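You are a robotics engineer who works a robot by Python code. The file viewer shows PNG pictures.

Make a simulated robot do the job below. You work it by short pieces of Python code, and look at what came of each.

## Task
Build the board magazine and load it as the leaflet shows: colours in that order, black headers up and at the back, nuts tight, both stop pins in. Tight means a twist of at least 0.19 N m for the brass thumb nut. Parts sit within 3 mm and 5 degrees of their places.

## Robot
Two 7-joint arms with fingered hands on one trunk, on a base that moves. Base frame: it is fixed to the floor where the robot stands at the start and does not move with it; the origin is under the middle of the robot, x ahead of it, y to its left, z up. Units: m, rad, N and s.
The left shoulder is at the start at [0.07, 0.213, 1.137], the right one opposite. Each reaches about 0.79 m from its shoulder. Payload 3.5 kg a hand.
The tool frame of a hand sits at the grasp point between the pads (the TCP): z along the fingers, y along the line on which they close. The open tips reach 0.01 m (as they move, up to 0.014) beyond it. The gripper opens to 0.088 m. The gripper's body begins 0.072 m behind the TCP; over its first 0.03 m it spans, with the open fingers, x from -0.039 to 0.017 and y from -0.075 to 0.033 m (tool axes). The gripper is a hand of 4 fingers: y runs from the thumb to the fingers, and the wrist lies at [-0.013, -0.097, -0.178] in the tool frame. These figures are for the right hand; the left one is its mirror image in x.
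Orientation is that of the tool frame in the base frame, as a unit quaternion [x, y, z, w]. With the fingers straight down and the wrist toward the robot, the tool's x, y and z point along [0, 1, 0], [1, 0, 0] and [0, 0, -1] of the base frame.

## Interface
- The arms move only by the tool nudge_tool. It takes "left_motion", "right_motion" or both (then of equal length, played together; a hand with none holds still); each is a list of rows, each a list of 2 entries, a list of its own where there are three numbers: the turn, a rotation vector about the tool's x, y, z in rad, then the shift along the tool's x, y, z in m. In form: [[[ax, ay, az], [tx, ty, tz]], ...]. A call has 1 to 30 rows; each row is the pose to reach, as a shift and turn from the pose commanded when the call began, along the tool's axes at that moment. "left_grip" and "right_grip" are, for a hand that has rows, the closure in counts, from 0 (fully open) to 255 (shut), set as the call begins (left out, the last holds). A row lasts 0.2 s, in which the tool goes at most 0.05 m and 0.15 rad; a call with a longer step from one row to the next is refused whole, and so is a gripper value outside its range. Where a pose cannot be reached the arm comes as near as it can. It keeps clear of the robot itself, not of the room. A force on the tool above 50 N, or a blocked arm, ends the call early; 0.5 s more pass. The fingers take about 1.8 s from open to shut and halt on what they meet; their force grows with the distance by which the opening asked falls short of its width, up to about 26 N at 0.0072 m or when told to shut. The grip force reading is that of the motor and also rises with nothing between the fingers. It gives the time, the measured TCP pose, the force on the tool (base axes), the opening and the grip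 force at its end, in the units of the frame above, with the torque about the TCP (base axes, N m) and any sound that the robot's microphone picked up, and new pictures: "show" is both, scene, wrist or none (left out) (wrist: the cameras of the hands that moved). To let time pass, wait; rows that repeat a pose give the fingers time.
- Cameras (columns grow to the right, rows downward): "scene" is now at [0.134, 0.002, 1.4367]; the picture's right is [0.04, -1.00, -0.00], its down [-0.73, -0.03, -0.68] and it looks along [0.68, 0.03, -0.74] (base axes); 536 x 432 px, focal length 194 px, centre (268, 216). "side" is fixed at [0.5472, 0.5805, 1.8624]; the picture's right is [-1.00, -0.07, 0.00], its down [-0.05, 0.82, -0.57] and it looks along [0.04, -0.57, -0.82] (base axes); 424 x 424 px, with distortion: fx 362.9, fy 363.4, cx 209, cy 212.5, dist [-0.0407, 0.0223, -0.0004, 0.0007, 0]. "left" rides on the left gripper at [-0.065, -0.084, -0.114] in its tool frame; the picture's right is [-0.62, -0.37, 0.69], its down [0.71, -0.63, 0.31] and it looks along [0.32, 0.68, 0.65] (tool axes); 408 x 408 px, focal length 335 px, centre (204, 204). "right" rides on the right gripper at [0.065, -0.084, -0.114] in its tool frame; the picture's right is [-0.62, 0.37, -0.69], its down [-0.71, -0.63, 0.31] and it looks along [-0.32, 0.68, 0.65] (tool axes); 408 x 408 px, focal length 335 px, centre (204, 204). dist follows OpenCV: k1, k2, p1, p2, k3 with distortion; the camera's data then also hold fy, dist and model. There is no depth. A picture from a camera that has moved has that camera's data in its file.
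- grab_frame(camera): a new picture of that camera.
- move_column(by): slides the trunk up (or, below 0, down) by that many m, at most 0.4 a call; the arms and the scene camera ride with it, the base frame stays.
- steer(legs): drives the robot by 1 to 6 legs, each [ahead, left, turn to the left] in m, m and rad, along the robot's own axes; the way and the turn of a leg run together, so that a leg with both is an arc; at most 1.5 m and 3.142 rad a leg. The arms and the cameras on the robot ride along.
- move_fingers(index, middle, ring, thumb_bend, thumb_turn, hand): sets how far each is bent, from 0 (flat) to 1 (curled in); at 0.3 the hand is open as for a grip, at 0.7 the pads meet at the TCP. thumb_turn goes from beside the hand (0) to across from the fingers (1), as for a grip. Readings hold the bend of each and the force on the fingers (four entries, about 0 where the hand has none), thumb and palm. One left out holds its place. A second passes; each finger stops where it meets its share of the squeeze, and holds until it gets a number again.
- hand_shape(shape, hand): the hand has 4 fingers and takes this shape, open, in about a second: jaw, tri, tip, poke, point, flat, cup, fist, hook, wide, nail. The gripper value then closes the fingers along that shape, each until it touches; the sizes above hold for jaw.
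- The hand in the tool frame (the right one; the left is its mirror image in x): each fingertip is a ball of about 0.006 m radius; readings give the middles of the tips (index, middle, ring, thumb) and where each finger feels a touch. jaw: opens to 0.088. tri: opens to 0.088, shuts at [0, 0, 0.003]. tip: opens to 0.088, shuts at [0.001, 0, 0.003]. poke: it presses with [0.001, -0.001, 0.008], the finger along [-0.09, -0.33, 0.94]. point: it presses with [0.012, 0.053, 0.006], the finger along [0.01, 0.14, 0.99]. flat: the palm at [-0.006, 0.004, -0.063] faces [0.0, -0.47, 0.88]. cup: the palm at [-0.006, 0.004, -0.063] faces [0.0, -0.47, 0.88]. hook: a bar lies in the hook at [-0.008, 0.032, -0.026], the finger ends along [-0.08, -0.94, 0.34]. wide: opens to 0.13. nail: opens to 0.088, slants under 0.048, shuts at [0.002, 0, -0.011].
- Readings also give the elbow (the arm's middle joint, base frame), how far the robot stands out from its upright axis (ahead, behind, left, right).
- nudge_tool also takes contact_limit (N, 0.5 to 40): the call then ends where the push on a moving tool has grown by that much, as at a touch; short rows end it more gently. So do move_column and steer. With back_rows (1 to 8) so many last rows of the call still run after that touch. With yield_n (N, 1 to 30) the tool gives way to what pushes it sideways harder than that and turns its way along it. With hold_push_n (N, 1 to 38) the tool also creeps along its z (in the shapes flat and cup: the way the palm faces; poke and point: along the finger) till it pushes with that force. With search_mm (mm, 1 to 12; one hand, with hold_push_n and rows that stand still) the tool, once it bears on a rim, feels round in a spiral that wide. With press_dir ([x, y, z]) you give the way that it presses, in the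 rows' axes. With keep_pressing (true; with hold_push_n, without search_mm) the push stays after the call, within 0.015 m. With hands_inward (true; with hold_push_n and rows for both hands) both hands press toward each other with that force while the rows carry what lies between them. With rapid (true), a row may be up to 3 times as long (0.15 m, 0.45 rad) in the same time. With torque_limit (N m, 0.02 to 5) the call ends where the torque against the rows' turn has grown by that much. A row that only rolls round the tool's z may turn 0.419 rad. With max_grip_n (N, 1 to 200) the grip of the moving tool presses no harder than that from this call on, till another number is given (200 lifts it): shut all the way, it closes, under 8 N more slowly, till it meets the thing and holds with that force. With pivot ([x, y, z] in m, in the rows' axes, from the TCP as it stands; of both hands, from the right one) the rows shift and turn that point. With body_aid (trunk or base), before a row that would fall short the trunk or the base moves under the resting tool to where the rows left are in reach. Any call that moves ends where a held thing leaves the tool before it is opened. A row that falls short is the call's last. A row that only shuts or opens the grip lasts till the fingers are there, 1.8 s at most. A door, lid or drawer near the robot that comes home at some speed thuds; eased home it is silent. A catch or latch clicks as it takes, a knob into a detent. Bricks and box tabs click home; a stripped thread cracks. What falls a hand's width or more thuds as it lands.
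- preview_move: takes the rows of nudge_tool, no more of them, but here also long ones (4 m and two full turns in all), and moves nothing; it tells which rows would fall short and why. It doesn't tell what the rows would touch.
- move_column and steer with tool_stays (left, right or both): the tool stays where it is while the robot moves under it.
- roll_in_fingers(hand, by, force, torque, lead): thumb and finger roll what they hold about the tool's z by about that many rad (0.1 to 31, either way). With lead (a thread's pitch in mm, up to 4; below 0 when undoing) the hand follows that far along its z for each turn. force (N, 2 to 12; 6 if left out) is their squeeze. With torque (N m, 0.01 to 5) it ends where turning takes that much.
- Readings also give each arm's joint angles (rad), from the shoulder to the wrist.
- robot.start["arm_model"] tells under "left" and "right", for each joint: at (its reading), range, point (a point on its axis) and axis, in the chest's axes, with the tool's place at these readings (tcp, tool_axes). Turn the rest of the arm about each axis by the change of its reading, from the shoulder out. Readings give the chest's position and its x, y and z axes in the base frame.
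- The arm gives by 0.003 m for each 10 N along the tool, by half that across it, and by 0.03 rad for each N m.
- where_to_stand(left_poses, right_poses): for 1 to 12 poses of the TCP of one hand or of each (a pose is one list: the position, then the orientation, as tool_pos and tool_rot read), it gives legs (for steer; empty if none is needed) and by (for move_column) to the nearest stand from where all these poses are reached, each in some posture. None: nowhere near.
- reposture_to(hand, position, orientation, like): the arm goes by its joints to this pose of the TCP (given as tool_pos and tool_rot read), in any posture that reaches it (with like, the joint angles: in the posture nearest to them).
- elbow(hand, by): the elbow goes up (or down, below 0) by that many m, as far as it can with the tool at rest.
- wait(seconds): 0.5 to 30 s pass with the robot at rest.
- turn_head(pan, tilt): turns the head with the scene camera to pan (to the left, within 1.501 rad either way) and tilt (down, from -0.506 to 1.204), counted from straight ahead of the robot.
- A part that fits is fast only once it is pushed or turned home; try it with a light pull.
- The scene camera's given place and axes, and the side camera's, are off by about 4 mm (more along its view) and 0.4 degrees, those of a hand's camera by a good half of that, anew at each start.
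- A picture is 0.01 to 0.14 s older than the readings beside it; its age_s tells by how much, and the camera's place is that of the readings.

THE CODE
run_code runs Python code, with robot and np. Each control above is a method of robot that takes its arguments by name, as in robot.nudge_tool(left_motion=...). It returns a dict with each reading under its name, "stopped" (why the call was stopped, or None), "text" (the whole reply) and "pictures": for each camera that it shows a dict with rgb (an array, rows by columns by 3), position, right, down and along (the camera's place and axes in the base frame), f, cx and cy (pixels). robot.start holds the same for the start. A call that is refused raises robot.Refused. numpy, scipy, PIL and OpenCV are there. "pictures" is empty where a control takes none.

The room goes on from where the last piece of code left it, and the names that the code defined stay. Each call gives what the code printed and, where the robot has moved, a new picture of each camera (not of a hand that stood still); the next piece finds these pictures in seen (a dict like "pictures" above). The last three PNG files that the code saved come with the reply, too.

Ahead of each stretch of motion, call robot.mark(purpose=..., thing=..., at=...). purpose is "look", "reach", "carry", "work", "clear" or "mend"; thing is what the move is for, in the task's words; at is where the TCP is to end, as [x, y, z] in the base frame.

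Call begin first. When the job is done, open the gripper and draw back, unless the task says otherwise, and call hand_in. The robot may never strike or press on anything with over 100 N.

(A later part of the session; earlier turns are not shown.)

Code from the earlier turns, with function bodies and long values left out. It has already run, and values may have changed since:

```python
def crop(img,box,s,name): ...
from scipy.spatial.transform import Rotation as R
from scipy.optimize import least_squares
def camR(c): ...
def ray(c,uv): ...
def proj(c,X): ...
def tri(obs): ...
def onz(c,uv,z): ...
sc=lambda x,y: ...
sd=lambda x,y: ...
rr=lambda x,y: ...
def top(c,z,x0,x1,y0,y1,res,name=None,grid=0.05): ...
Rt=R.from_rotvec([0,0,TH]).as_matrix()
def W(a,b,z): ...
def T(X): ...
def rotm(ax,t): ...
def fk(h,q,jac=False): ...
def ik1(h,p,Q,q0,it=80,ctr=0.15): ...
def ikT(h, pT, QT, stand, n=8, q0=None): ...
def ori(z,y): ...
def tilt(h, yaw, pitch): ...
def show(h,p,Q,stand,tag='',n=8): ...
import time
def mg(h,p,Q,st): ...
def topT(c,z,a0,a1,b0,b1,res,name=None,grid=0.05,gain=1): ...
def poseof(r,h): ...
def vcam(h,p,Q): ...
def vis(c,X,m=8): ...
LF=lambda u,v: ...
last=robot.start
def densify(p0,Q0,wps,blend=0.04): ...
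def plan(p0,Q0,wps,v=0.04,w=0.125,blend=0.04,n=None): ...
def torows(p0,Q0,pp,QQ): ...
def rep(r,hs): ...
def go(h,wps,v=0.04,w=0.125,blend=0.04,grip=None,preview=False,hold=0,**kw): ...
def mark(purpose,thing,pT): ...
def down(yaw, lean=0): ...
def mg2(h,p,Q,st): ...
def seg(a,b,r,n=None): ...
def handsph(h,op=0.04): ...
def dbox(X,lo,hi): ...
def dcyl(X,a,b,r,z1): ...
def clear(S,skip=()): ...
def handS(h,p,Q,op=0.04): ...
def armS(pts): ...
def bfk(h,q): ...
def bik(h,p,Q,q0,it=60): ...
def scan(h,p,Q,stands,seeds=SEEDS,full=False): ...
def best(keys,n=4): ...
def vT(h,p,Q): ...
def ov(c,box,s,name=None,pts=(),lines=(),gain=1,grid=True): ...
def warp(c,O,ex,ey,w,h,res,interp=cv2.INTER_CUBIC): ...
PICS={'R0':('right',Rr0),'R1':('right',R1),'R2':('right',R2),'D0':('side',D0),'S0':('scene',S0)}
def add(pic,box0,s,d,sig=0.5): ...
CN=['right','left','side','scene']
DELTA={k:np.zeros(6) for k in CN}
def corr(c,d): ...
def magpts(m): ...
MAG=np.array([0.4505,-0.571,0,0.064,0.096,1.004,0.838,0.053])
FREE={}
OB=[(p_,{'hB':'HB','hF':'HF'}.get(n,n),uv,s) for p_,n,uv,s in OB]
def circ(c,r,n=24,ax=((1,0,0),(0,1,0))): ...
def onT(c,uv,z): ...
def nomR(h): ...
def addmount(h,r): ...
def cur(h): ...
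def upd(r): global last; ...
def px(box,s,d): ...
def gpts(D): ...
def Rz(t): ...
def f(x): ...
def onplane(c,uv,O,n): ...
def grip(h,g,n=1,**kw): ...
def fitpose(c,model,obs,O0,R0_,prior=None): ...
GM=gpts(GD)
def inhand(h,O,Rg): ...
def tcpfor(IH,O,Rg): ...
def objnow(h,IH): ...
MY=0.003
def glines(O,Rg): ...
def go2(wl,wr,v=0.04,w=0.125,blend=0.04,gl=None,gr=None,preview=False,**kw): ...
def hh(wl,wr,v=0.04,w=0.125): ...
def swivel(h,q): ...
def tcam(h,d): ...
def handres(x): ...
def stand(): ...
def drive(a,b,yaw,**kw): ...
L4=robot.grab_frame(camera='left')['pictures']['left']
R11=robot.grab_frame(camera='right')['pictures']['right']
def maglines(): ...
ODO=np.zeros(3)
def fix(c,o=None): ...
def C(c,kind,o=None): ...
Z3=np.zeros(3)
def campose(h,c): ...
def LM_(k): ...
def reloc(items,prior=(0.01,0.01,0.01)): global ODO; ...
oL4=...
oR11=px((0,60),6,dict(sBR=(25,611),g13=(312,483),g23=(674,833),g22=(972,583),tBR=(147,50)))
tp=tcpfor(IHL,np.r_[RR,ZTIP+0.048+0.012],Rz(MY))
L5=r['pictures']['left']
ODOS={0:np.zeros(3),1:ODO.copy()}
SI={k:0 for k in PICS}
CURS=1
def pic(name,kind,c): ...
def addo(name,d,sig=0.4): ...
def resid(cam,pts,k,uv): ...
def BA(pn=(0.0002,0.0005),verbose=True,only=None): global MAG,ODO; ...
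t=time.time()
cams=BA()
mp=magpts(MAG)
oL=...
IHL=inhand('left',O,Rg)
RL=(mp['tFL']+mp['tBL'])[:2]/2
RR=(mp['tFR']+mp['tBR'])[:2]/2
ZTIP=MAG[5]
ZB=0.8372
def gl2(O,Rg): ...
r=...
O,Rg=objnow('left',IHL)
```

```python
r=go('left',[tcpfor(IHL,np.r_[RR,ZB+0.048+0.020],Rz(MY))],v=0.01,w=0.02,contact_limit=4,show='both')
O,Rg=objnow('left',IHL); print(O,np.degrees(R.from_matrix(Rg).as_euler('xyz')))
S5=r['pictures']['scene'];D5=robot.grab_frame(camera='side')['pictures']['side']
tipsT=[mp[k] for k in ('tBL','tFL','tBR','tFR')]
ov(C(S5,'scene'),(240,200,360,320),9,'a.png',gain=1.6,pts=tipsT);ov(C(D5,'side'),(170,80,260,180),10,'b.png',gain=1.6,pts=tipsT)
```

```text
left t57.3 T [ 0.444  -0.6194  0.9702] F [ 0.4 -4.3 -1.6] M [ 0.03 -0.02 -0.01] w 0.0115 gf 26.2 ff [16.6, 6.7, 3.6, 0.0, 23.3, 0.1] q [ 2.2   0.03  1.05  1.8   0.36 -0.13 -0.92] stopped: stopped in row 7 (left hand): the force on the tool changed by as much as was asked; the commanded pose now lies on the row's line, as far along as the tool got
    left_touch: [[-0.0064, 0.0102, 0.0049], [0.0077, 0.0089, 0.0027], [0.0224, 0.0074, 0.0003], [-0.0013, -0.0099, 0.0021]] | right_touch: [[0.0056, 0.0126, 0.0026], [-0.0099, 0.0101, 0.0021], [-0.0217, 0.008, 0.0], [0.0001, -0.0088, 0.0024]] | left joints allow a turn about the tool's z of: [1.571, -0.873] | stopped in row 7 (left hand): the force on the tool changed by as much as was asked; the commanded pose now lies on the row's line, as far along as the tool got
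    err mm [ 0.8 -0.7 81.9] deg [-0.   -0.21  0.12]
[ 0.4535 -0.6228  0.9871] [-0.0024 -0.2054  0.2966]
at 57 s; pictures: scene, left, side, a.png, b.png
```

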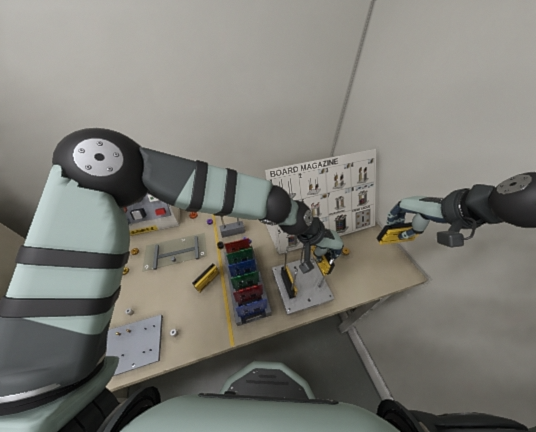

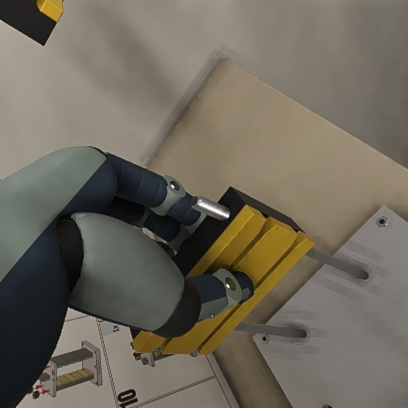

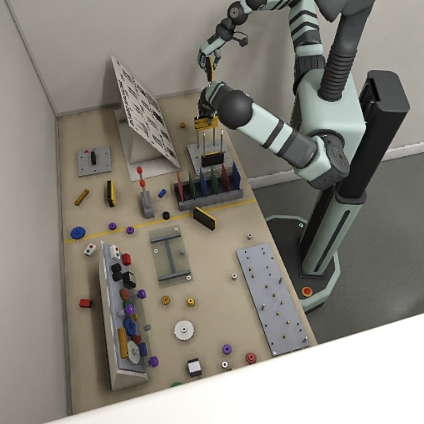

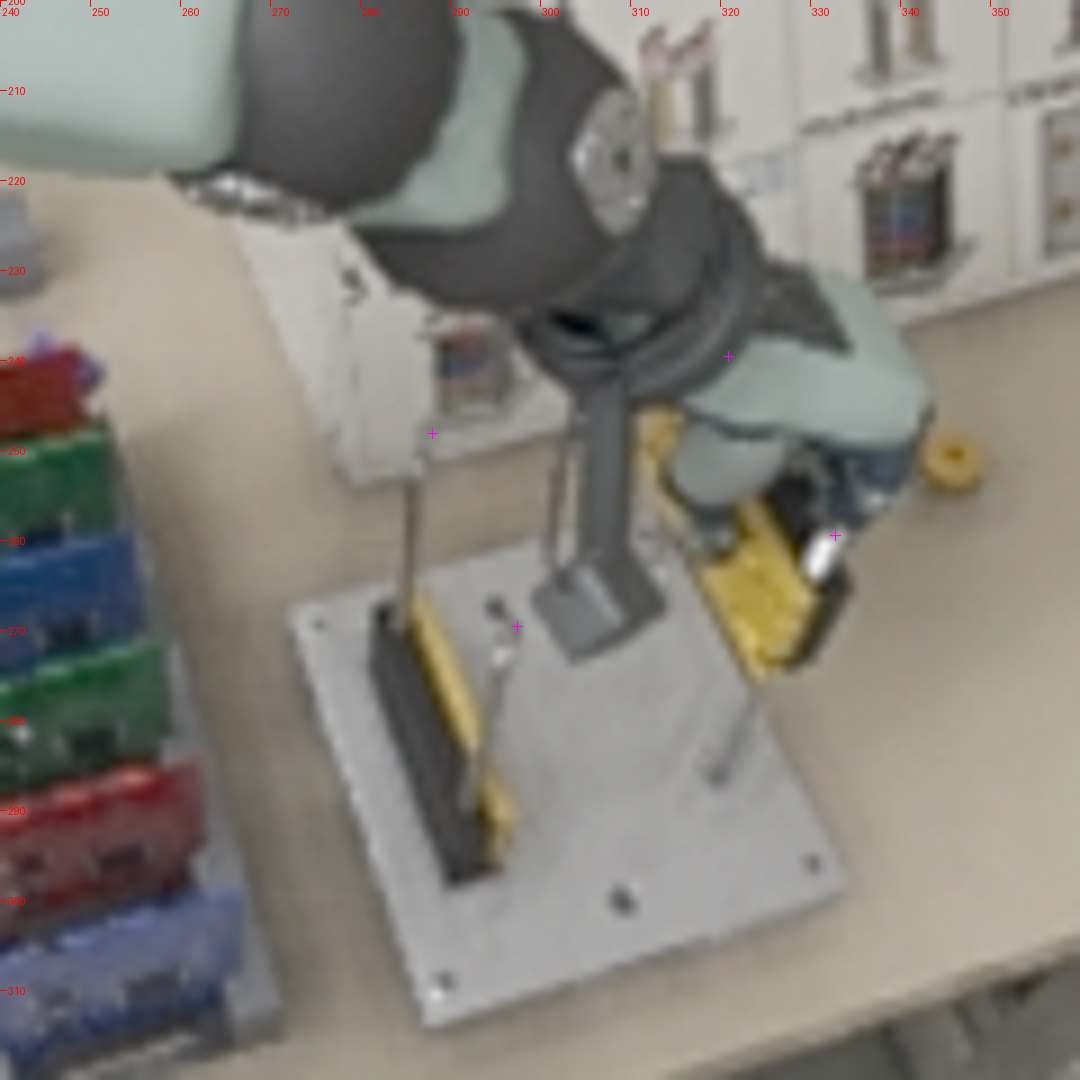

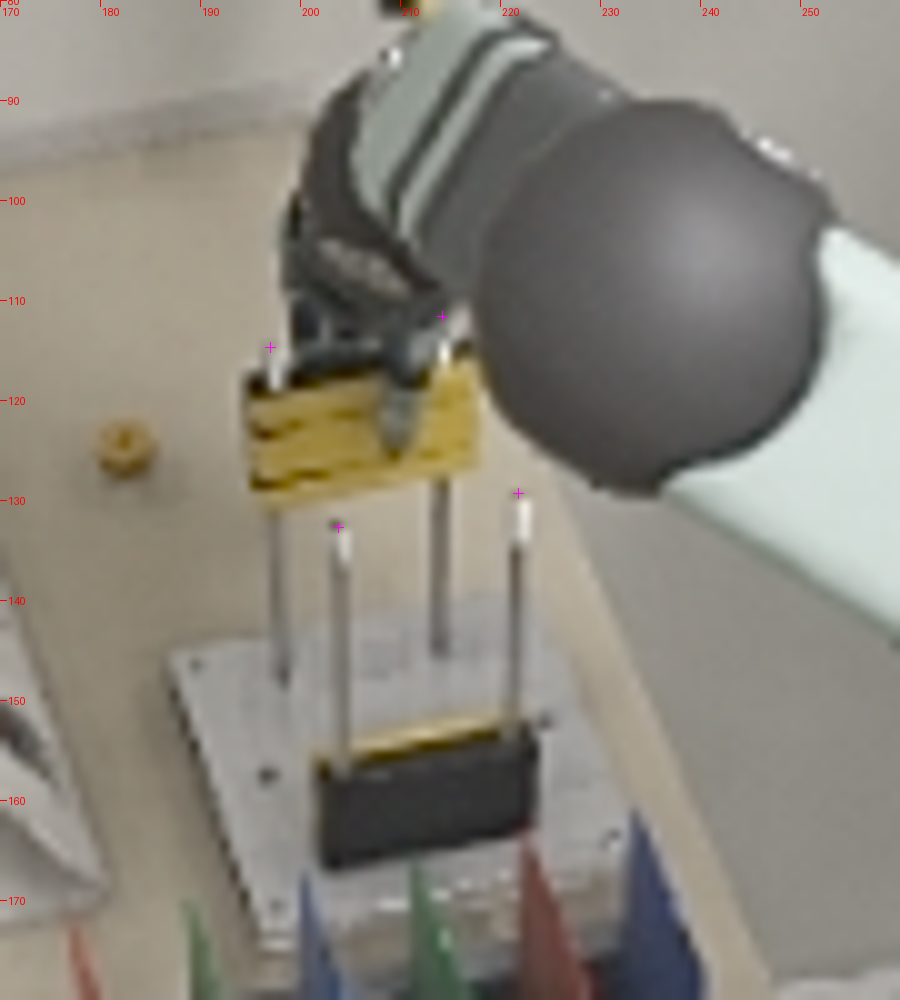

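```python
p,Q=cur('left')
dz=ZB+0.048+0.020-O[2]
r=go('left',[(p+[0,-0.0008,-0.006],None),(p+[0,-0.0008,dz],None)],v=0.01,w=0.02,blend=0.002,contact_limit=7,show='both')
O,Rg=objnow('left',IHL); print(O,np.degrees(R.from_matrix(Rg).as_euler('xyz')))
S5=r['pictures']['scene'];D5=robot.grab_frame(camera='side')['pictures']['side']
ov(C(S5,'scene'),(240,200,360,320),9,'a.png',gain=1.6,pts=tipsT);ov(C(D5,'side'),(170,80,260,180),10,'b.png',gain=1.6,pts=tipsT)
```

```text
left t61.1 T [ 0.4418 -0.6199  0.8892] F [ 2.5 -0.4 -0.8] M [-0.02 -0.   -0.01] w 0.0116 gf 25.4 ff [16.2, 6.2, 3.3, 0.0, 25.2, 0.1] q [ 2.03 -0.04  0.94  1.78  0.28  0.02 -1.  ] stopped: None
    left_touch: [[-0.006, 0.0104, 0.003], [0.0081, 0.0085, 0.0026], [0.0217, 0.0083, -0.0003], [-0.0014, -0.0094, 0.0017]] | right_touch: [[0.0059, 0.0102, 0.0031], [-0.0086, 0.0099, 0.0032], [-0.0235, 0.0093, 0.0006], [-0.0018, -0.0096, 0.0016]] | left joints allow a turn about the tool's z of: [1.396, -1.047]
    err mm [-0.9  3.2  0.6] deg [0.   0.   0.04]
[ 0.4526 -0.6204  0.9058] [-0.0011 -0.2034  0.3338]
at 61 s; pictures: scene, left, side, a.png, b.png
```

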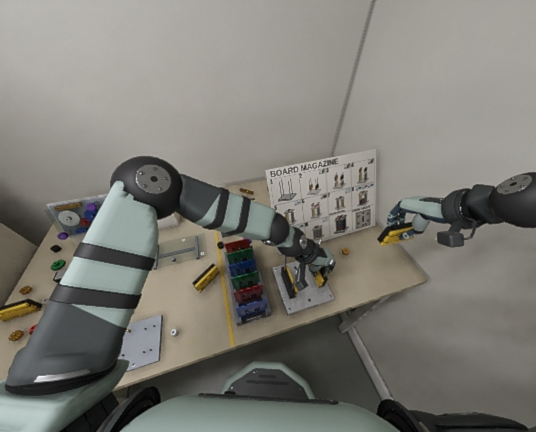

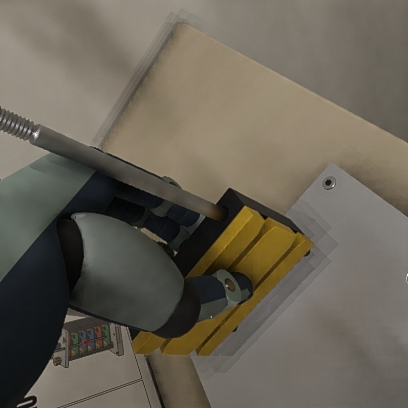

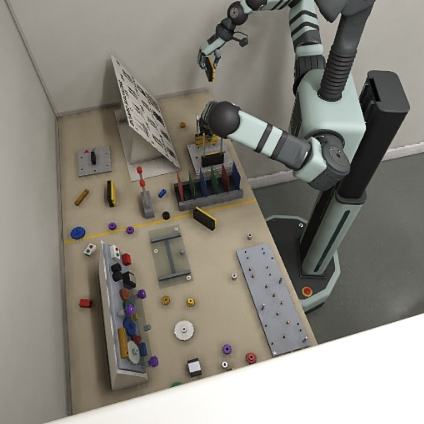

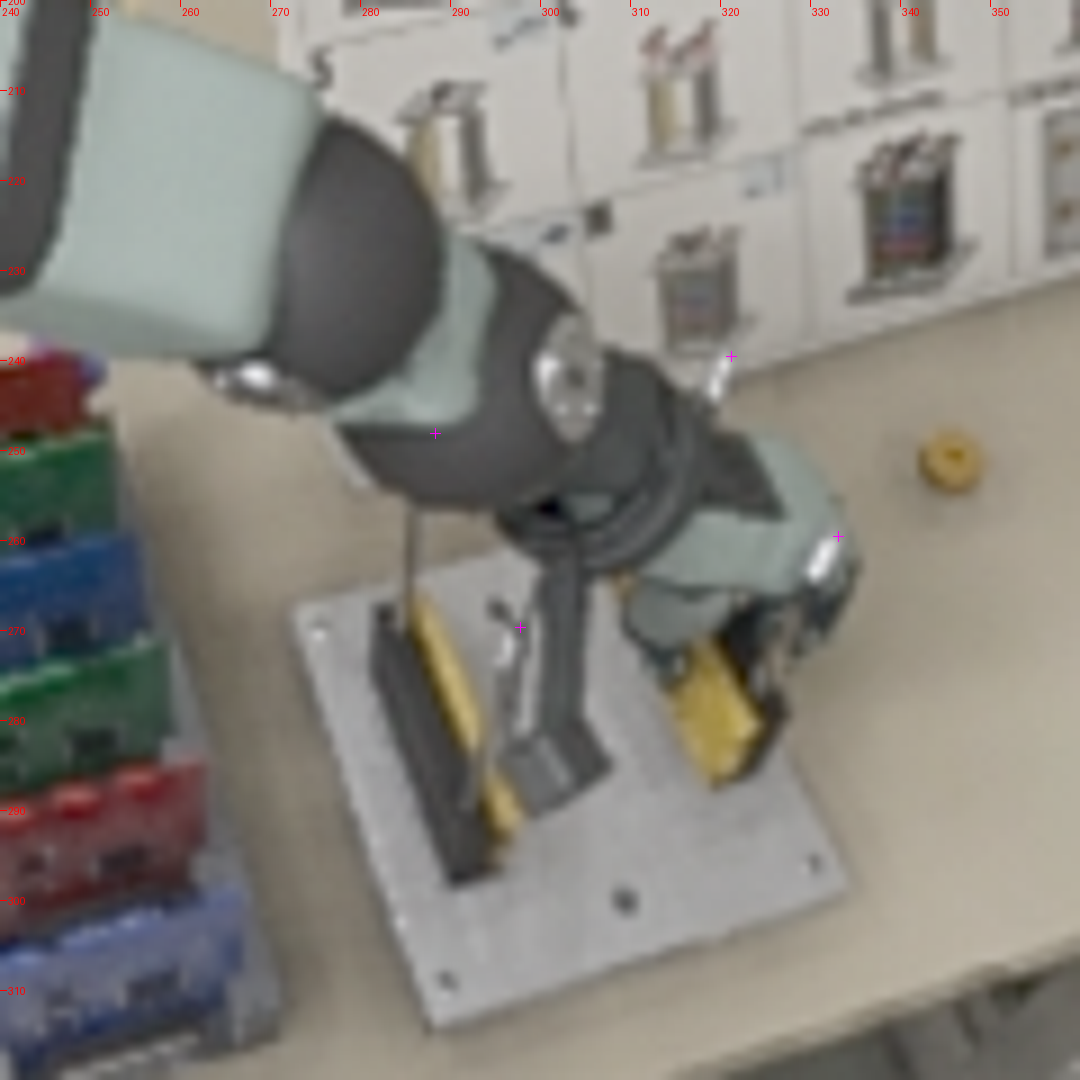

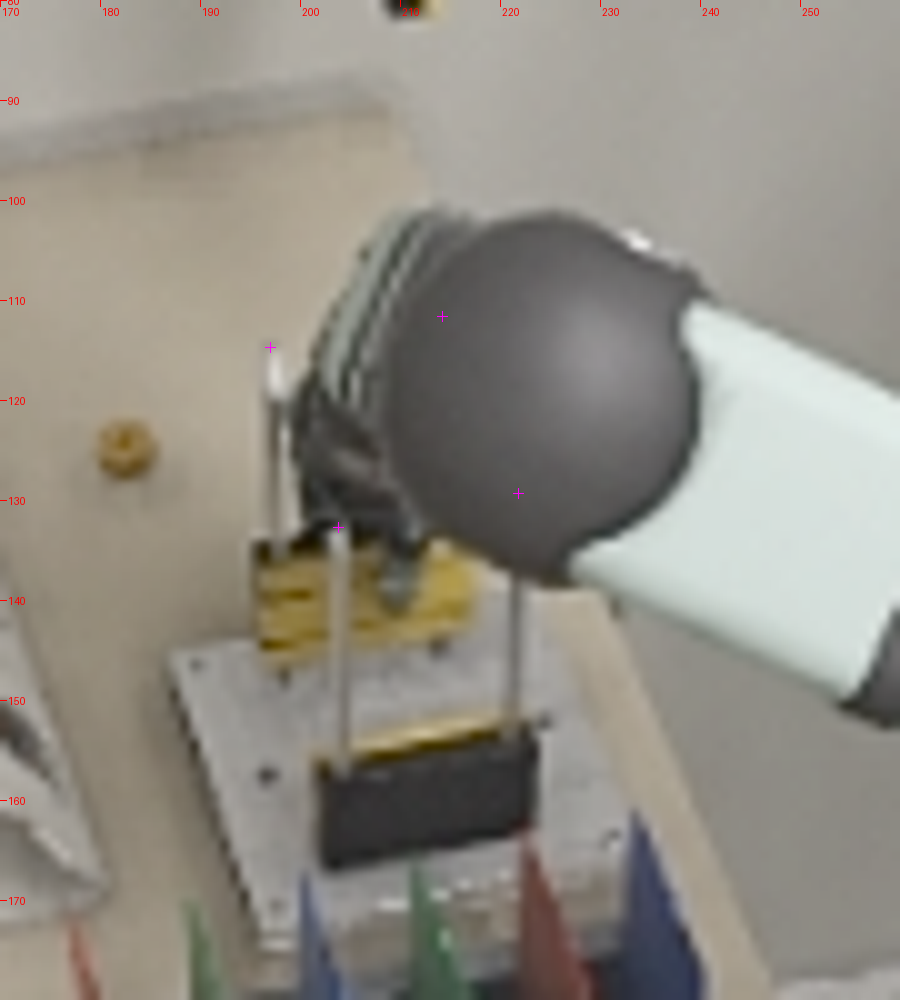

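```python
p,Q=cur('left')
mark('clear','guide block',p+[0,0,0.15])
r=grip('left',150,show='wrist')
ov(C(r['pictures']['left'],'left'),(118,130,408,408),4,'a.png',gain=1.6,lines=gl2(np.r_[RR,ZB+0.048],Rz(MY)))
r=upd(robot.nudge_tool(left_motion=[[[0,0,0],(Q.T@np.array([0,0,z])).tolist()] for z in (0.015,0.045,0.08,0.115,0.14,0.15)],show='both'));rep(r,['left'])
```

```text
left t62.5 T [ 0.4405 -0.6187  0.8892] F [0.3 0.4 0.2] M [-0.01 -0.01  0.01] w 0.0366 gf 0.0 ff [0.1, 0.0, 0.0, 0.0, 0.0, 0.1] q [ 2.03 -0.04  0.94  1.78  0.27  0.02 -1.  ] stopped: None
    left_mean force: [1.65, -0.33, 0.14] | right_mean force: [-0.18, -0.08, -0.86] | right_touch: [[0.0054, 0.0107, 0.0035], [-0.0074, 0.0101, 0.0031], [-0.0227, 0.0095, -0.0001], [-0.0014, -0.01, 0.0018]] | left joints allow a turn about the tool's z of: [1.396, -1.047]
    tips [[-0.0049, 0.0238, 0.0035], [0.0084, 0.0242, 0.0021], [0.0224, 0.0243, 0.0001], [0.0004, -0.0247, 0.0023]]
left t64.0 T [ 0.4419 -0.6189  1.0395] F [-0.4 -0.4 -0.3] M [-0.01  0.03 -0.03] w 0.0366 gf 0.1 ff [0.1, 0.1, 0.0, 0.0, 0.0, 0.0] q [ 2.34  0.06  1.12  1.76  0.39 -0.3  -0.86] stopped: None
    right_touch: [[0.0048, 0.0113, 0.0029], [-0.008, 0.009, 0.0023], [-0.0239, 0.0071, 0.0007], [-0.0001, -0.0098, 0.0022]] | left joints allow a turn about the tool's z of: [1.571, -1.047]
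at 64 s; pictures: scene, left, side, a.png
```

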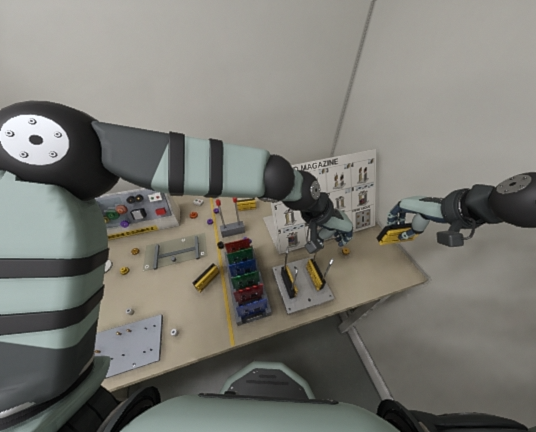

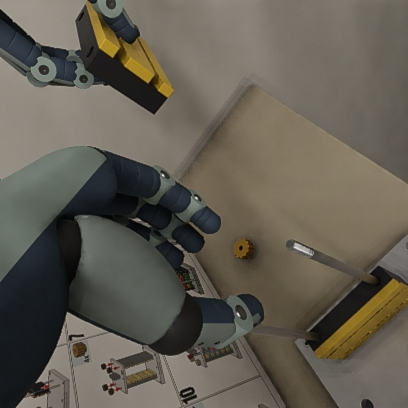

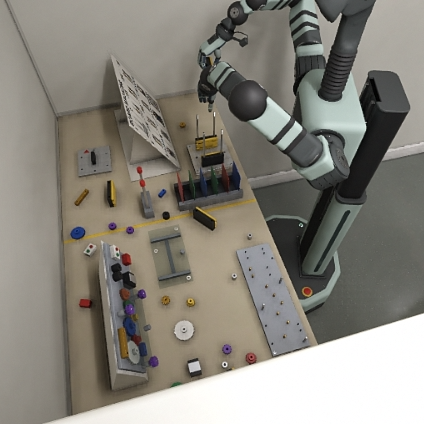

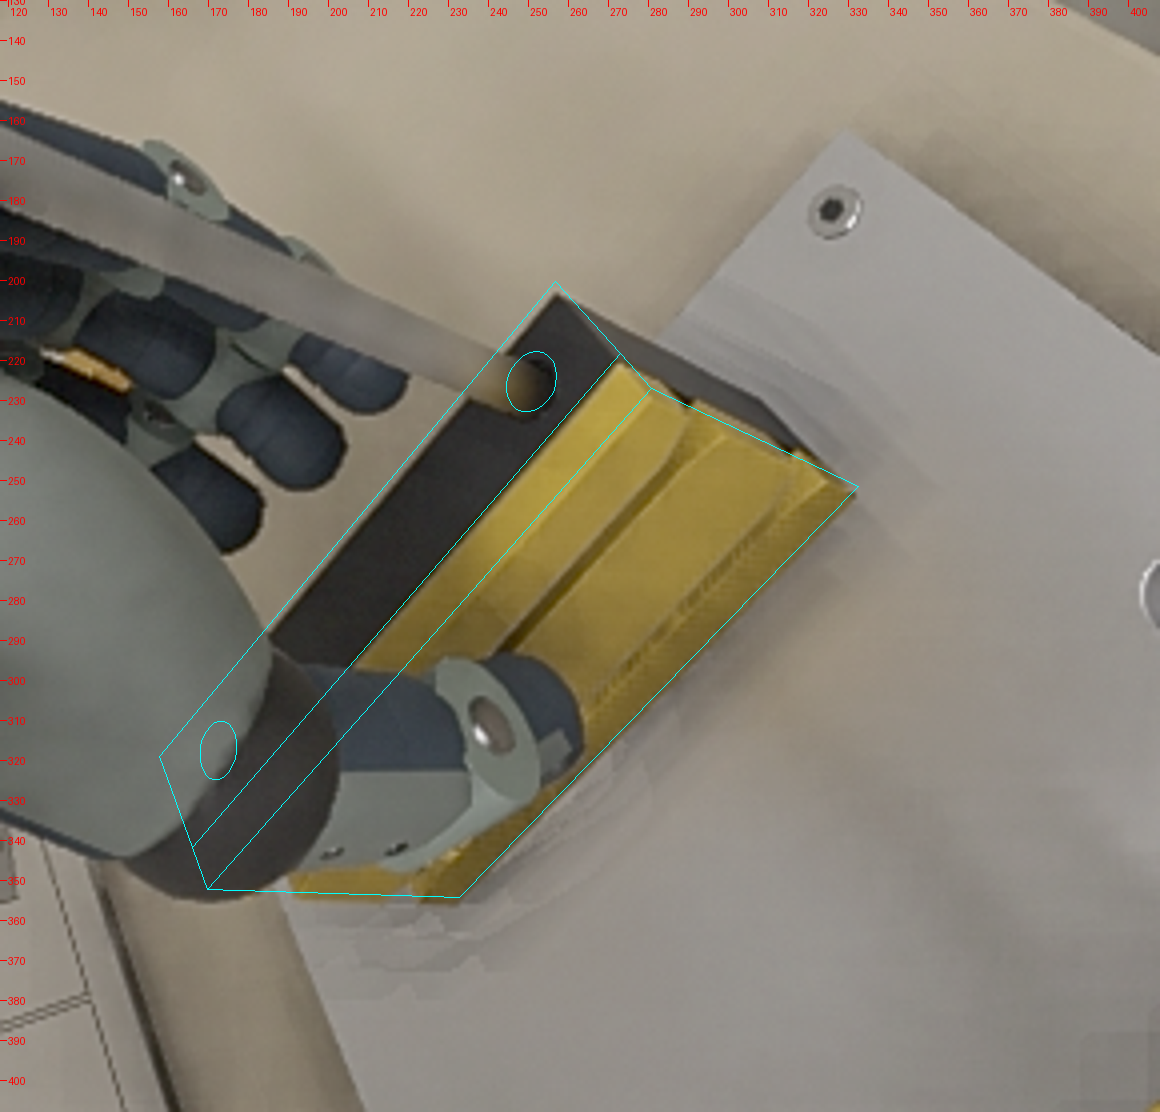

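```python
R12=robot.grab_frame(camera='right')['pictures']['right']
p,Q=cur('right')
oR=px((0,60),6,dict(hp=(1107,950),otp=(1080,785),jtp=(968,893),ytp=(916,945),ybp=(553,1113),obp=(712,970)))
O,Rg=fitpose(C(R11,'right'),GM,oR,p+Q@[-0.01,0.003,-0.016],Rz(np.radians(83)),prior=[1,1,1,0.01,0.01,1]);IHR=inhand('right',O,Rg);print(IHR[0],np.degrees(R.from_matrix(Rg).as_euler('xyz')))
tp=tcpfor(IHR,np.r_[RL,ZTIP+0.048+0.014],Rz(np.pi+MY));print(tp)
G5=np.array([0.599,0.239,0.869]);Qg=down(3);pg=G5-0.0105*Qg[:,0]-0.003*Qg[:,1]+[0,0,-0.016]
wl=[((0.46,-0.50,1.09),down(-85)),((0.52,-0.15,1.09),down(-30)),(pg+[-0.01,-0.04,0.14],Qg),(pg+[0,0,0.055],Qg)]
wr=[((0.42,-0.62,1.085),down(65)),tp]
print(hh(wl,wr));go2(wl,wr,preview=True)
```

```text
res [ 0.4  0.4 -0.7 -0.   0.  -0.1  0.1 -0.2 -0.1  0.1  0.2 -0.1  0.  -0.   0.   0.1 -0.  -0. ] sd [0.7 0.3 0.8 3.5 4.4 8. ]
[-0.0139  0.0036 -0.016 ] [-0.0155 -0.0849 82.4955]
(array([ 0.4392, -0.5319,  1.0497]), array([[-0.9905, -0.1375,  0.0019],
       [-0.1375,  0.9905,  0.0024],
       [-0.0022,  0.0021, -1.    ]]))
[0.082 0.1   0.121 0.147 0.175 0.205 0.235 0.266 0.298 0.331 0.364 0.397 0.431 0.448 0.466 0.484 0.504 0.523 0.543 0.564 0.585 0.602 0.61  0.614
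 0.617]
25 rows; left hand would fall short: row 12, 13, 14, 15, 16, 17, 18, 19, 20, 21, 22, 23, 24, 25 (row 12: joint 1, 5 at its end (1 is at the shoulder); short by 0.012 m and 0.035 rad; another posture of the arm reaches the last pose; with body_aid the robot looks for a place from which the rows are in reach)
left fingertips at the last pose, as now bent (base frame): [[0.515, 0.411, 0.905], [0.51, 0.424, 0.905], [0.505, 0.437, 0.908], [0.468, 0.397, 0.906]]
right fingertips at the last pose, as now bent (base frame): [[0.577, -0.354, 1.047], [0.589, -0.349, 1.048], [0.603, -0.344, 1.051], [0.592, -0.376, 1.047]]
at 64 s; pictures: scene, side
```

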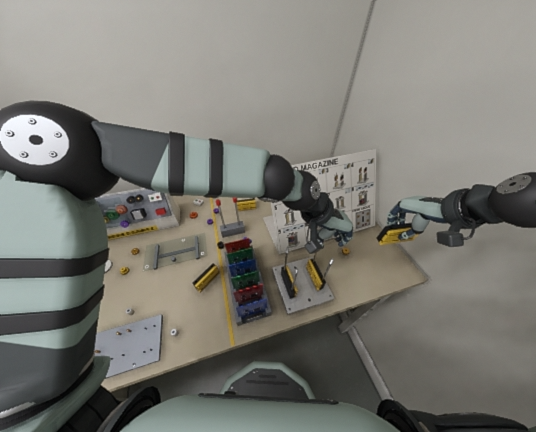

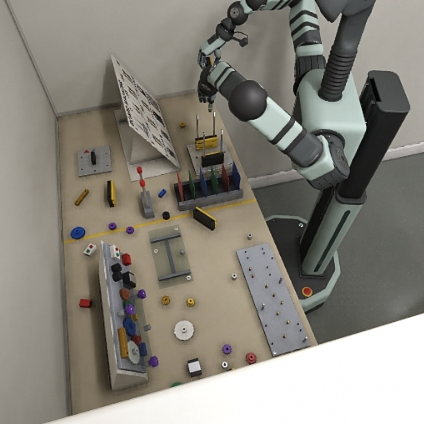

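```python
wl=[((0.50,-0.46,1.065),down(-88)),((0.60,-0.17,0.99),down(-55)),(pg+[0,-0.08,0.10],down(-8)),(pg+[0,0,0.055],Qg)]
print(hh(wl,wr));go2(wl,wr,preview=True)
p0,Q0=cur('left');pp,QQ=plan(p0,Q0,wl);print([clear(handS('left',p_,Q_)) for p_,Q_ in zip(pp,QQ)])
```

```text
[0.083 0.104 0.128 0.153 0.181 0.21  0.24  0.271 0.302 0.334 0.366 0.398 0.431 0.462 0.482 0.499 0.516 0.533 0.55  0.567 0.583 0.598 0.61  0.617]
24 rows; every row is in reach
left fingertips at the last pose, as now bent (base frame): [[0.515, 0.411, 0.905], [0.51, 0.424, 0.905], [0.505, 0.437, 0.908], [0.468, 0.397, 0.906]]
right fingertips at the last pose, as now bent (base frame): [[0.577, -0.354, 1.047], [0.589, -0.349, 1.048], [0.603, -0.344, 1.051], [0.592, -0.376, 1.047]]
[(np.float64(0.025), 'mag'), (np.float64(0.03), 'mag'), (np.float64(0.037), 'mag'), (np.float64(0.044), 'mag'), (np.float64(0.054), 'mag'), (np.float64(0.076), 'mag'), (np.float64(0.106), 'mag'), (np.float64(0.106), 'rack'), (np.float64(0.097), 'rack'), (np.float64(0.093), 'rack'), (np.float64(0.102), 'rack'), (np.float64(0.123), 'rack'), (np.float64(0.148), 'sample'), (np.float64(0.144), 'sample'), (np.float64(0.141), 'table'), (np.float64(0.137), 'table'), (np.float64(0.132), 'table'), (np.float64(0.128), 'table'), (np.float64(0.123), 'table'), (np.float64(0.119), 'table'), (np.float64(0.11), 'table'), (np.float64(0.094), 'cab'), (np.float64(0.071), 'cab'), (np.float64(0.057), 'cab')]
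at 64 s; pictures: scene, side
```

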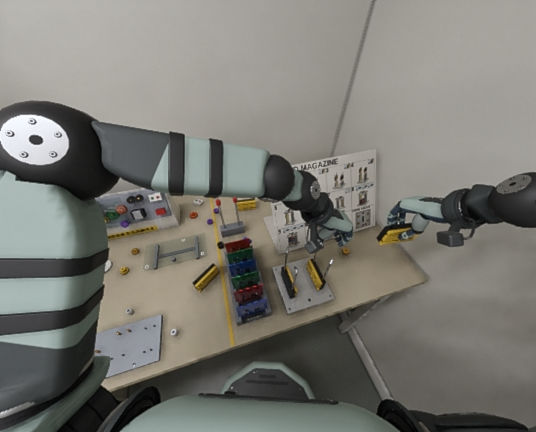

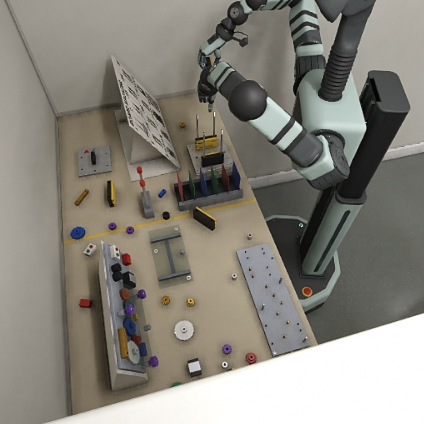

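```python
mark('carry','guide block',(0.44,-0.53,0.917))
r=go2(wl,wr,gl=120,show='both')
L6=r['pictures']['left'];R13=r['pictures']['right'];O,Rg=objnow('right',IHR)
ov(C(R13,'right'),(0,130,290,408),4.6,'a.png',gain=1.6,lines=maglines(),pts=[FREE[k] for k in ('HB','HF','sBL','sBR','sFL','sFR')])
ov(C(L6,'left'),(148,170,388,400),5.5,'b.png',gain=2,lines=gl2(G5,Rz(np.radians(93))))
```

```text
left t69.9 T [0.5959 0.2277 0.9085] F [-0.  -0.4  0.3] M [-0.01  0.01  0.01] w 0.0454 gf 0.1 ff [0.1, 0.1, 0.0, 0.0, 0.0, 0.1] q [ 1.73  1.92  1.56  1.25  1.07 -0.09 -1.86] stopped: None
right t69.9 T [ 0.4382 -0.5342  1.0489] F [ 0.3  0.9 -1.3] M [ 0.05  0.02 -0.02] w 0.0142 gf 26.4 ff [12.9, 7.2, 4.0, 0.0, 24.2, 0.0] q [ 2.32  0.64  1.08  1.93  0.62 -0.92 -1.9 ] stopped: None
    right_touch: [[0.0059, 0.011, 0.0035], [-0.0106, 0.0089, 0.0013], [-0.0231, 0.0079, 0.0], [-0.0001, -0.0099, 0.0021]] | left joints allow a turn about the tool's z of: [0.349, -1.222] | right joints allow a turn about the tool's z of: [3.491, -1.571]
     left err mm [0.8 0.  0.2] deg [-0.09  0.42 -0.13] elbow [0.2593 0.125  1.124 ]
     right err mm [-0.3 -1.1 -0.7] deg [-0.17  0.03  0.09] elbow [ 0.2322 -0.7837  1.2983]
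at 70 s; pictures: scene, right, left, side, a.png, b.png
```

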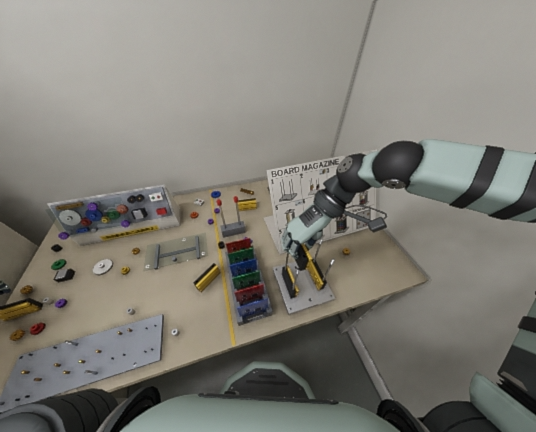

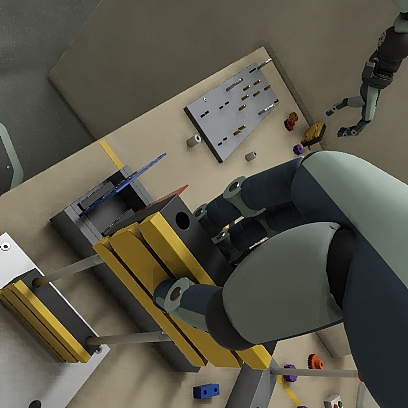

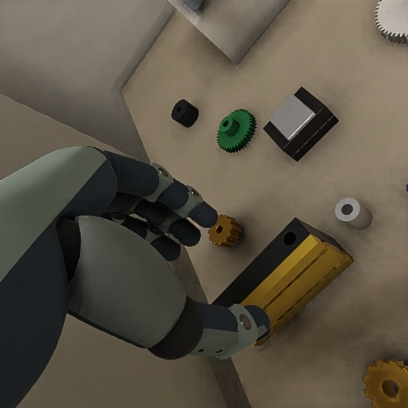

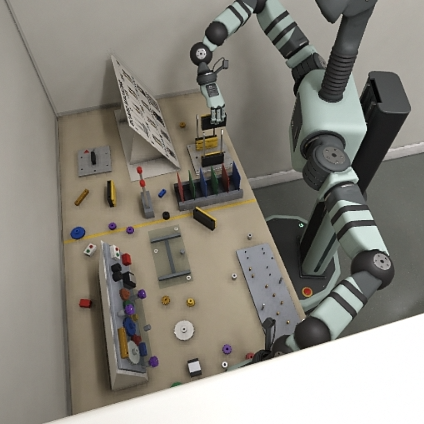

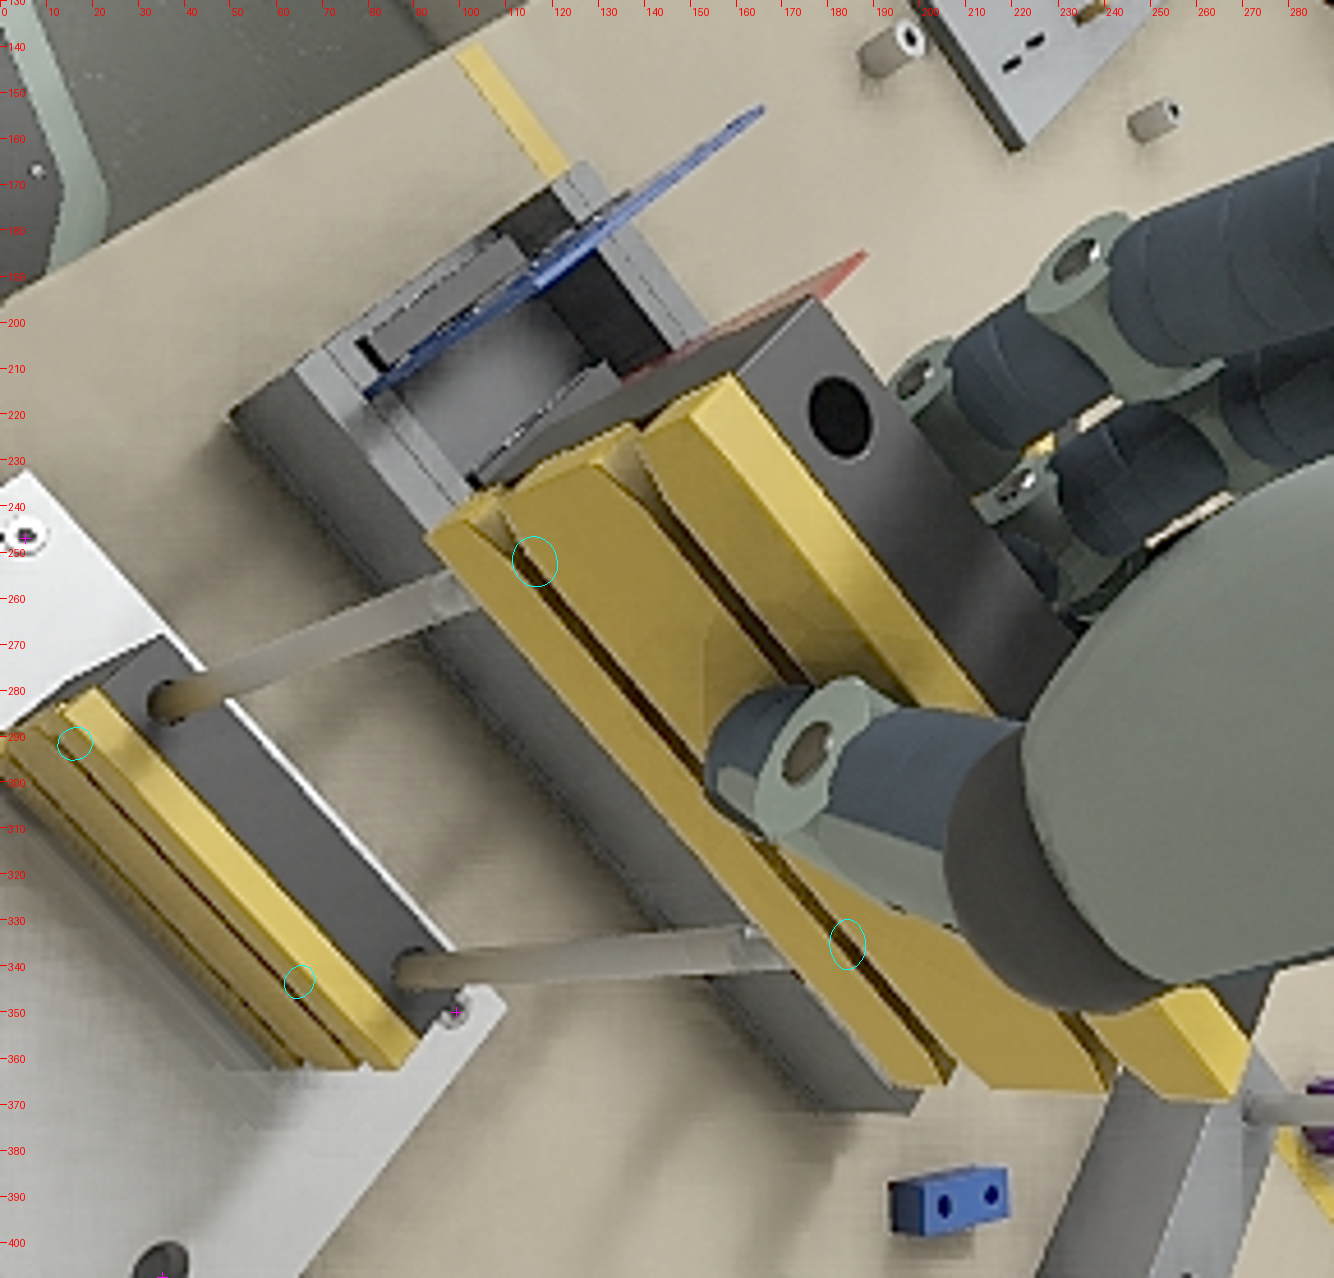

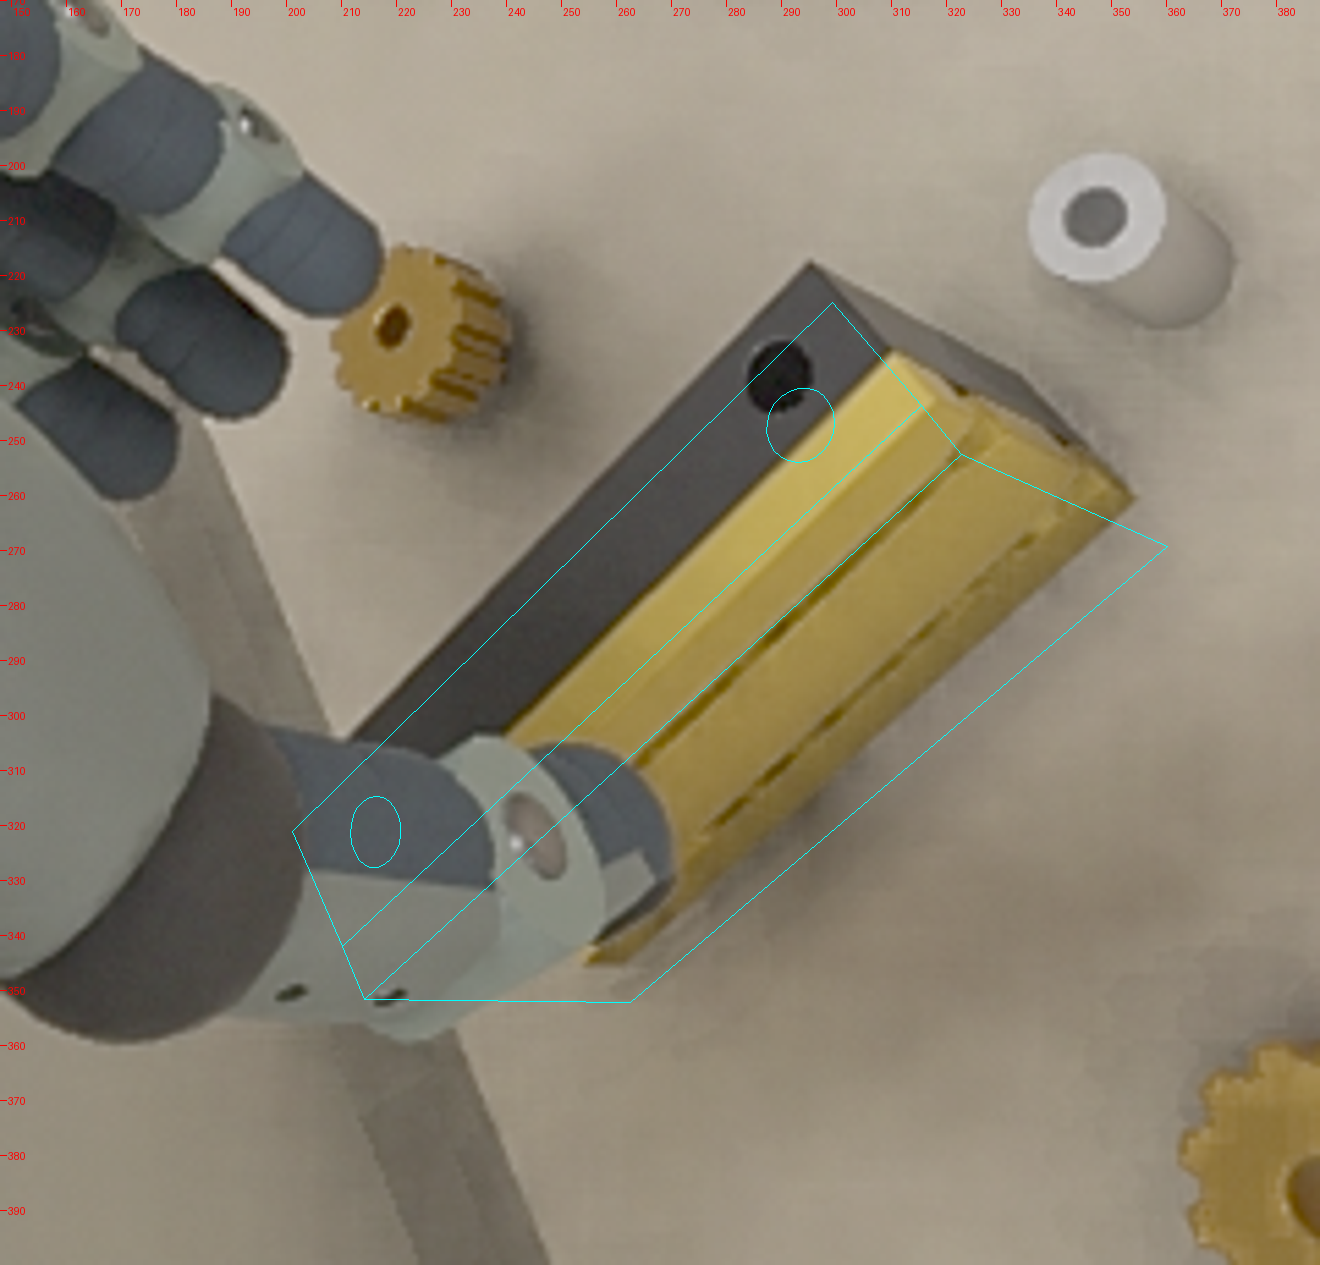

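```python
pic('R13','right',R13)
addo('R13',px((0,130),4.6,dict(sFL=(27,535),aFL=(440,603),aBL=(740,951))),0.4);addo('R13',px((0,130),4.6,dict(aFL=(215,686),aBL=(440,968))),0.5)
cams=BA(pn=(0.0005,0.0008));mp=magpts(MAG)
oR=px((0,130),4.6,dict(hp=(840,417),otp=(812,294),jtp=(733,371),ytp=(692,413),ybp=(424,538),ybm=(898,1087),ytm=(1230,1099),jtm=(1250,1043)))
O,Rg=fitpose(cams['R13'],GM,oR,O,Rg);print(O,np.degrees(R.from_matrix(Rg).as_euler('xyz')),mp['tFL'],mp['tBL'])
O2,Rg2=fitpose(C(R13,'right'),GM,oR,O,Rg);IHR=inhand('right',O2,Rg2);print(IHR[0],O2)
oL=px((148,170),5.5,dict(hm=(779,376),otm=(810,260),jtm=(894,349),ytm=(931,405),obm=(1023,370),ybm=(1137,496),ybp=(627,964)))
O5,Rg5=fitpose(C(L6,'left'),GM,oL,G5,Rz(np.radians(93)),prior=[1,1,0.002,0.002,0.002,0.04]); print(O5,np.degrees(R.from_matrix(Rg5).as_euler('xyz')))
print('n4',onT(C(L6,'left'),(148+393/5.5,170+326/5.5),O5[2]-0.034),'n3',onT(C(L6,'left'),(390.5,386.5),O5[2]-0.034))
```

```text
cost 43.53813713728327 n 196 ODO [ 0.6  1.1 -1.3]
right [ 0.3 -1.9  1.8 -1.4  0.6 -2.4] +- [0.5 0.4 0.5 1.2 1.1 1.1]
left [ 0.2  0.4 -1.8 -1.   3.2  1.6] +- [0.5 0.4 0.6 1.5 1.4 1.3]
MAG [ 0.4524 -0.5745  0.0028  0.0639  0.0958  1.0033  0.8382  0.0555] +- [ 0.4  0.5  2.3  0.3  0.3  0.7  1.1 10. ]
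R2 [ 0.2  0.  -0.6 -0.2  0.1  0.2] [('tFR', [1.9, -0.7]), ('tFL', [-1.4, 0.3])]
L1 [ 0.5 -0.   0.1  0.1  0.4  0.1] []
L4 [-0.   0.5  0.3 -0.2 -0.2 -0. ] []
   res [ 0.1  0.   0.6 -1.  -0.4  0.5 -0.2  0.1  0.3  0.4 -0.3  0.2  0.  -0.3 -0.1  0.1] sd [0.1 0.2 0.3 3.8 2.9 3. ]
[ 0.4489 -0.5295  1.0639] [  -0.7911    0.8044 -179.3738] [ 0.4203 -0.5266  1.0033] [ 0.4842 -0.5265  1.0033]
   res [ 0.1  0.   0.6 -1.  -0.4  0.5 -0.2  0.1  0.3  0.4 -0.3  0.2  0.  -0.3 -0.1  0.1] sd [0.1 0.2 0.3 3.8 2.9 3. ]
[-0.011   0.0021 -0.015 ] [ 0.4491 -0.5295  1.064 ]
   res [-0.1  0.3 -0.3 -0.3  0.1  1.   0.7 -1.1 -0.7  0.2  0.5  0.2 -0.2 -0.2  0.  -0.  -0.3 -0.3  0.1  0.2] sd [0.3 0.2 0.6 1.7 1.8 3.5]
[0.6041 0.2381 0.8676] [ 0.0308  0.0725 94.2555]
n4 [0.6738 0.2593 0.8336] n3 [0.5324 0.2174 0.8336]
at 70 s; pictures: none, as the robot has not moved
```

```python
RL=(mp['tFL']+mp['tBL'])[:2]/2;RR=(mp['tFR']+mp['tBR'])[:2]/2;ZTIP=MAG[5]
def thread(h,IH,xy,Rgoal):
    r=go(h,[tcpfor(IH,np.r_[xy,ZTIP+0.048+0.005],Rgoal),tcpfor(IH,np.r_[xy,ZTIP+0.048-0.015],Rgoal)],v=0.005,w=0.02,blend=0.001,contact_limit=5,show='wrist')
    O,Rg=objnow(h,IH); print(O,np.degrees(R.from_matrix(Rg).as_euler('xyz')));return r,O,Rg
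def rel(h,ds,Q=None,**kw):
    Q=cur(h)[1] if Q is None else Q
    r=upd(robot.nudge_tool(**{h+'_motion':[[[0,0,0],(Q.T@np.array(d,float)).tolist()] for d in ds]},**kw));rep(r,[h]);return r
def slide(h,IH,ztop,**kw):
    O,Rg=objnow(h,IH);dz=ztop-O[2];n=int(abs(dz)/0.01)+1;F=T(last[h+'_wrist_force'])
    r=rel(h,[[0,0,dz*(i+1)/n] for i in range(n)],contact_limit=7,show='wrist',**kw)
    O,Rg=objnow(h,IH); print(O,np.degrees(R.from_matrix(Rg).as_euler('xyz')));return r,O,Rg
r,O,Rg=thread('right',IHR,RL,Rz(np.pi+MY))
if not r['stopped']: r,O,Rg=slide('right',IHR,ZB+0.096-0.001)
ov(C(r['pictures']['right'],'right'),(0,130,290,408),4,'a.png',gain=1.6,lines=gl2(O,Rg)+maglines())
```

```text
right t71.9 T [ 0.4412 -0.5302  1.0224] F [ 0.3  0.5 -0.8] M [ 0.02 -0.01  0.01] w 0.0144 gf 25.8 ff [12.0, 7.7, 3.2, 0.0, 23.0, 0.1] q [ 2.27  0.61  1.05  1.94  0.6  -0.86 -1.9 ] stopped: None
    right_touch: [[0.0041, 0.0108, 0.0033], [-0.0089, 0.0092, 0.0028], [-0.0226, 0.0076, 0.0006], [-0.0007, -0.0091, 0.0019]] | right joints allow a turn about the tool's z of: [3.316, -1.571]
    err mm [-0.   1.1  0.5] deg [0.13 0.05 0.12]
[ 0.4522 -0.5255  1.0367] [  -0.1314   -0.0494 -179.7059]
right t76.5 T [ 0.4408 -0.5311  0.9184] F [ 0.1  0.2 -0.2] M [0.02 0.02 0.01] w 0.0144 gf 25.8 ff [12.5, 7.7, 3.3, 0.1, 22.6, 0.0] q [ 2.08  0.56  0.92  1.96  0.5  -0.63 -2.02] stopped: None
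    right_touch: [[0.0043, 0.0111, 0.0033], [-0.0088, 0.0095, 0.003], [-0.022, 0.0081, 0.0], [-0.0005, -0.0097, 0.0016]] | right joints allow a turn about the tool's z of: [5.236, -1.396]
[ 0.4524 -0.5262  0.9323] [  -0.1204   -0.0207 -179.7933]
at 77 s; pictures: scene, right, side, a.png
```

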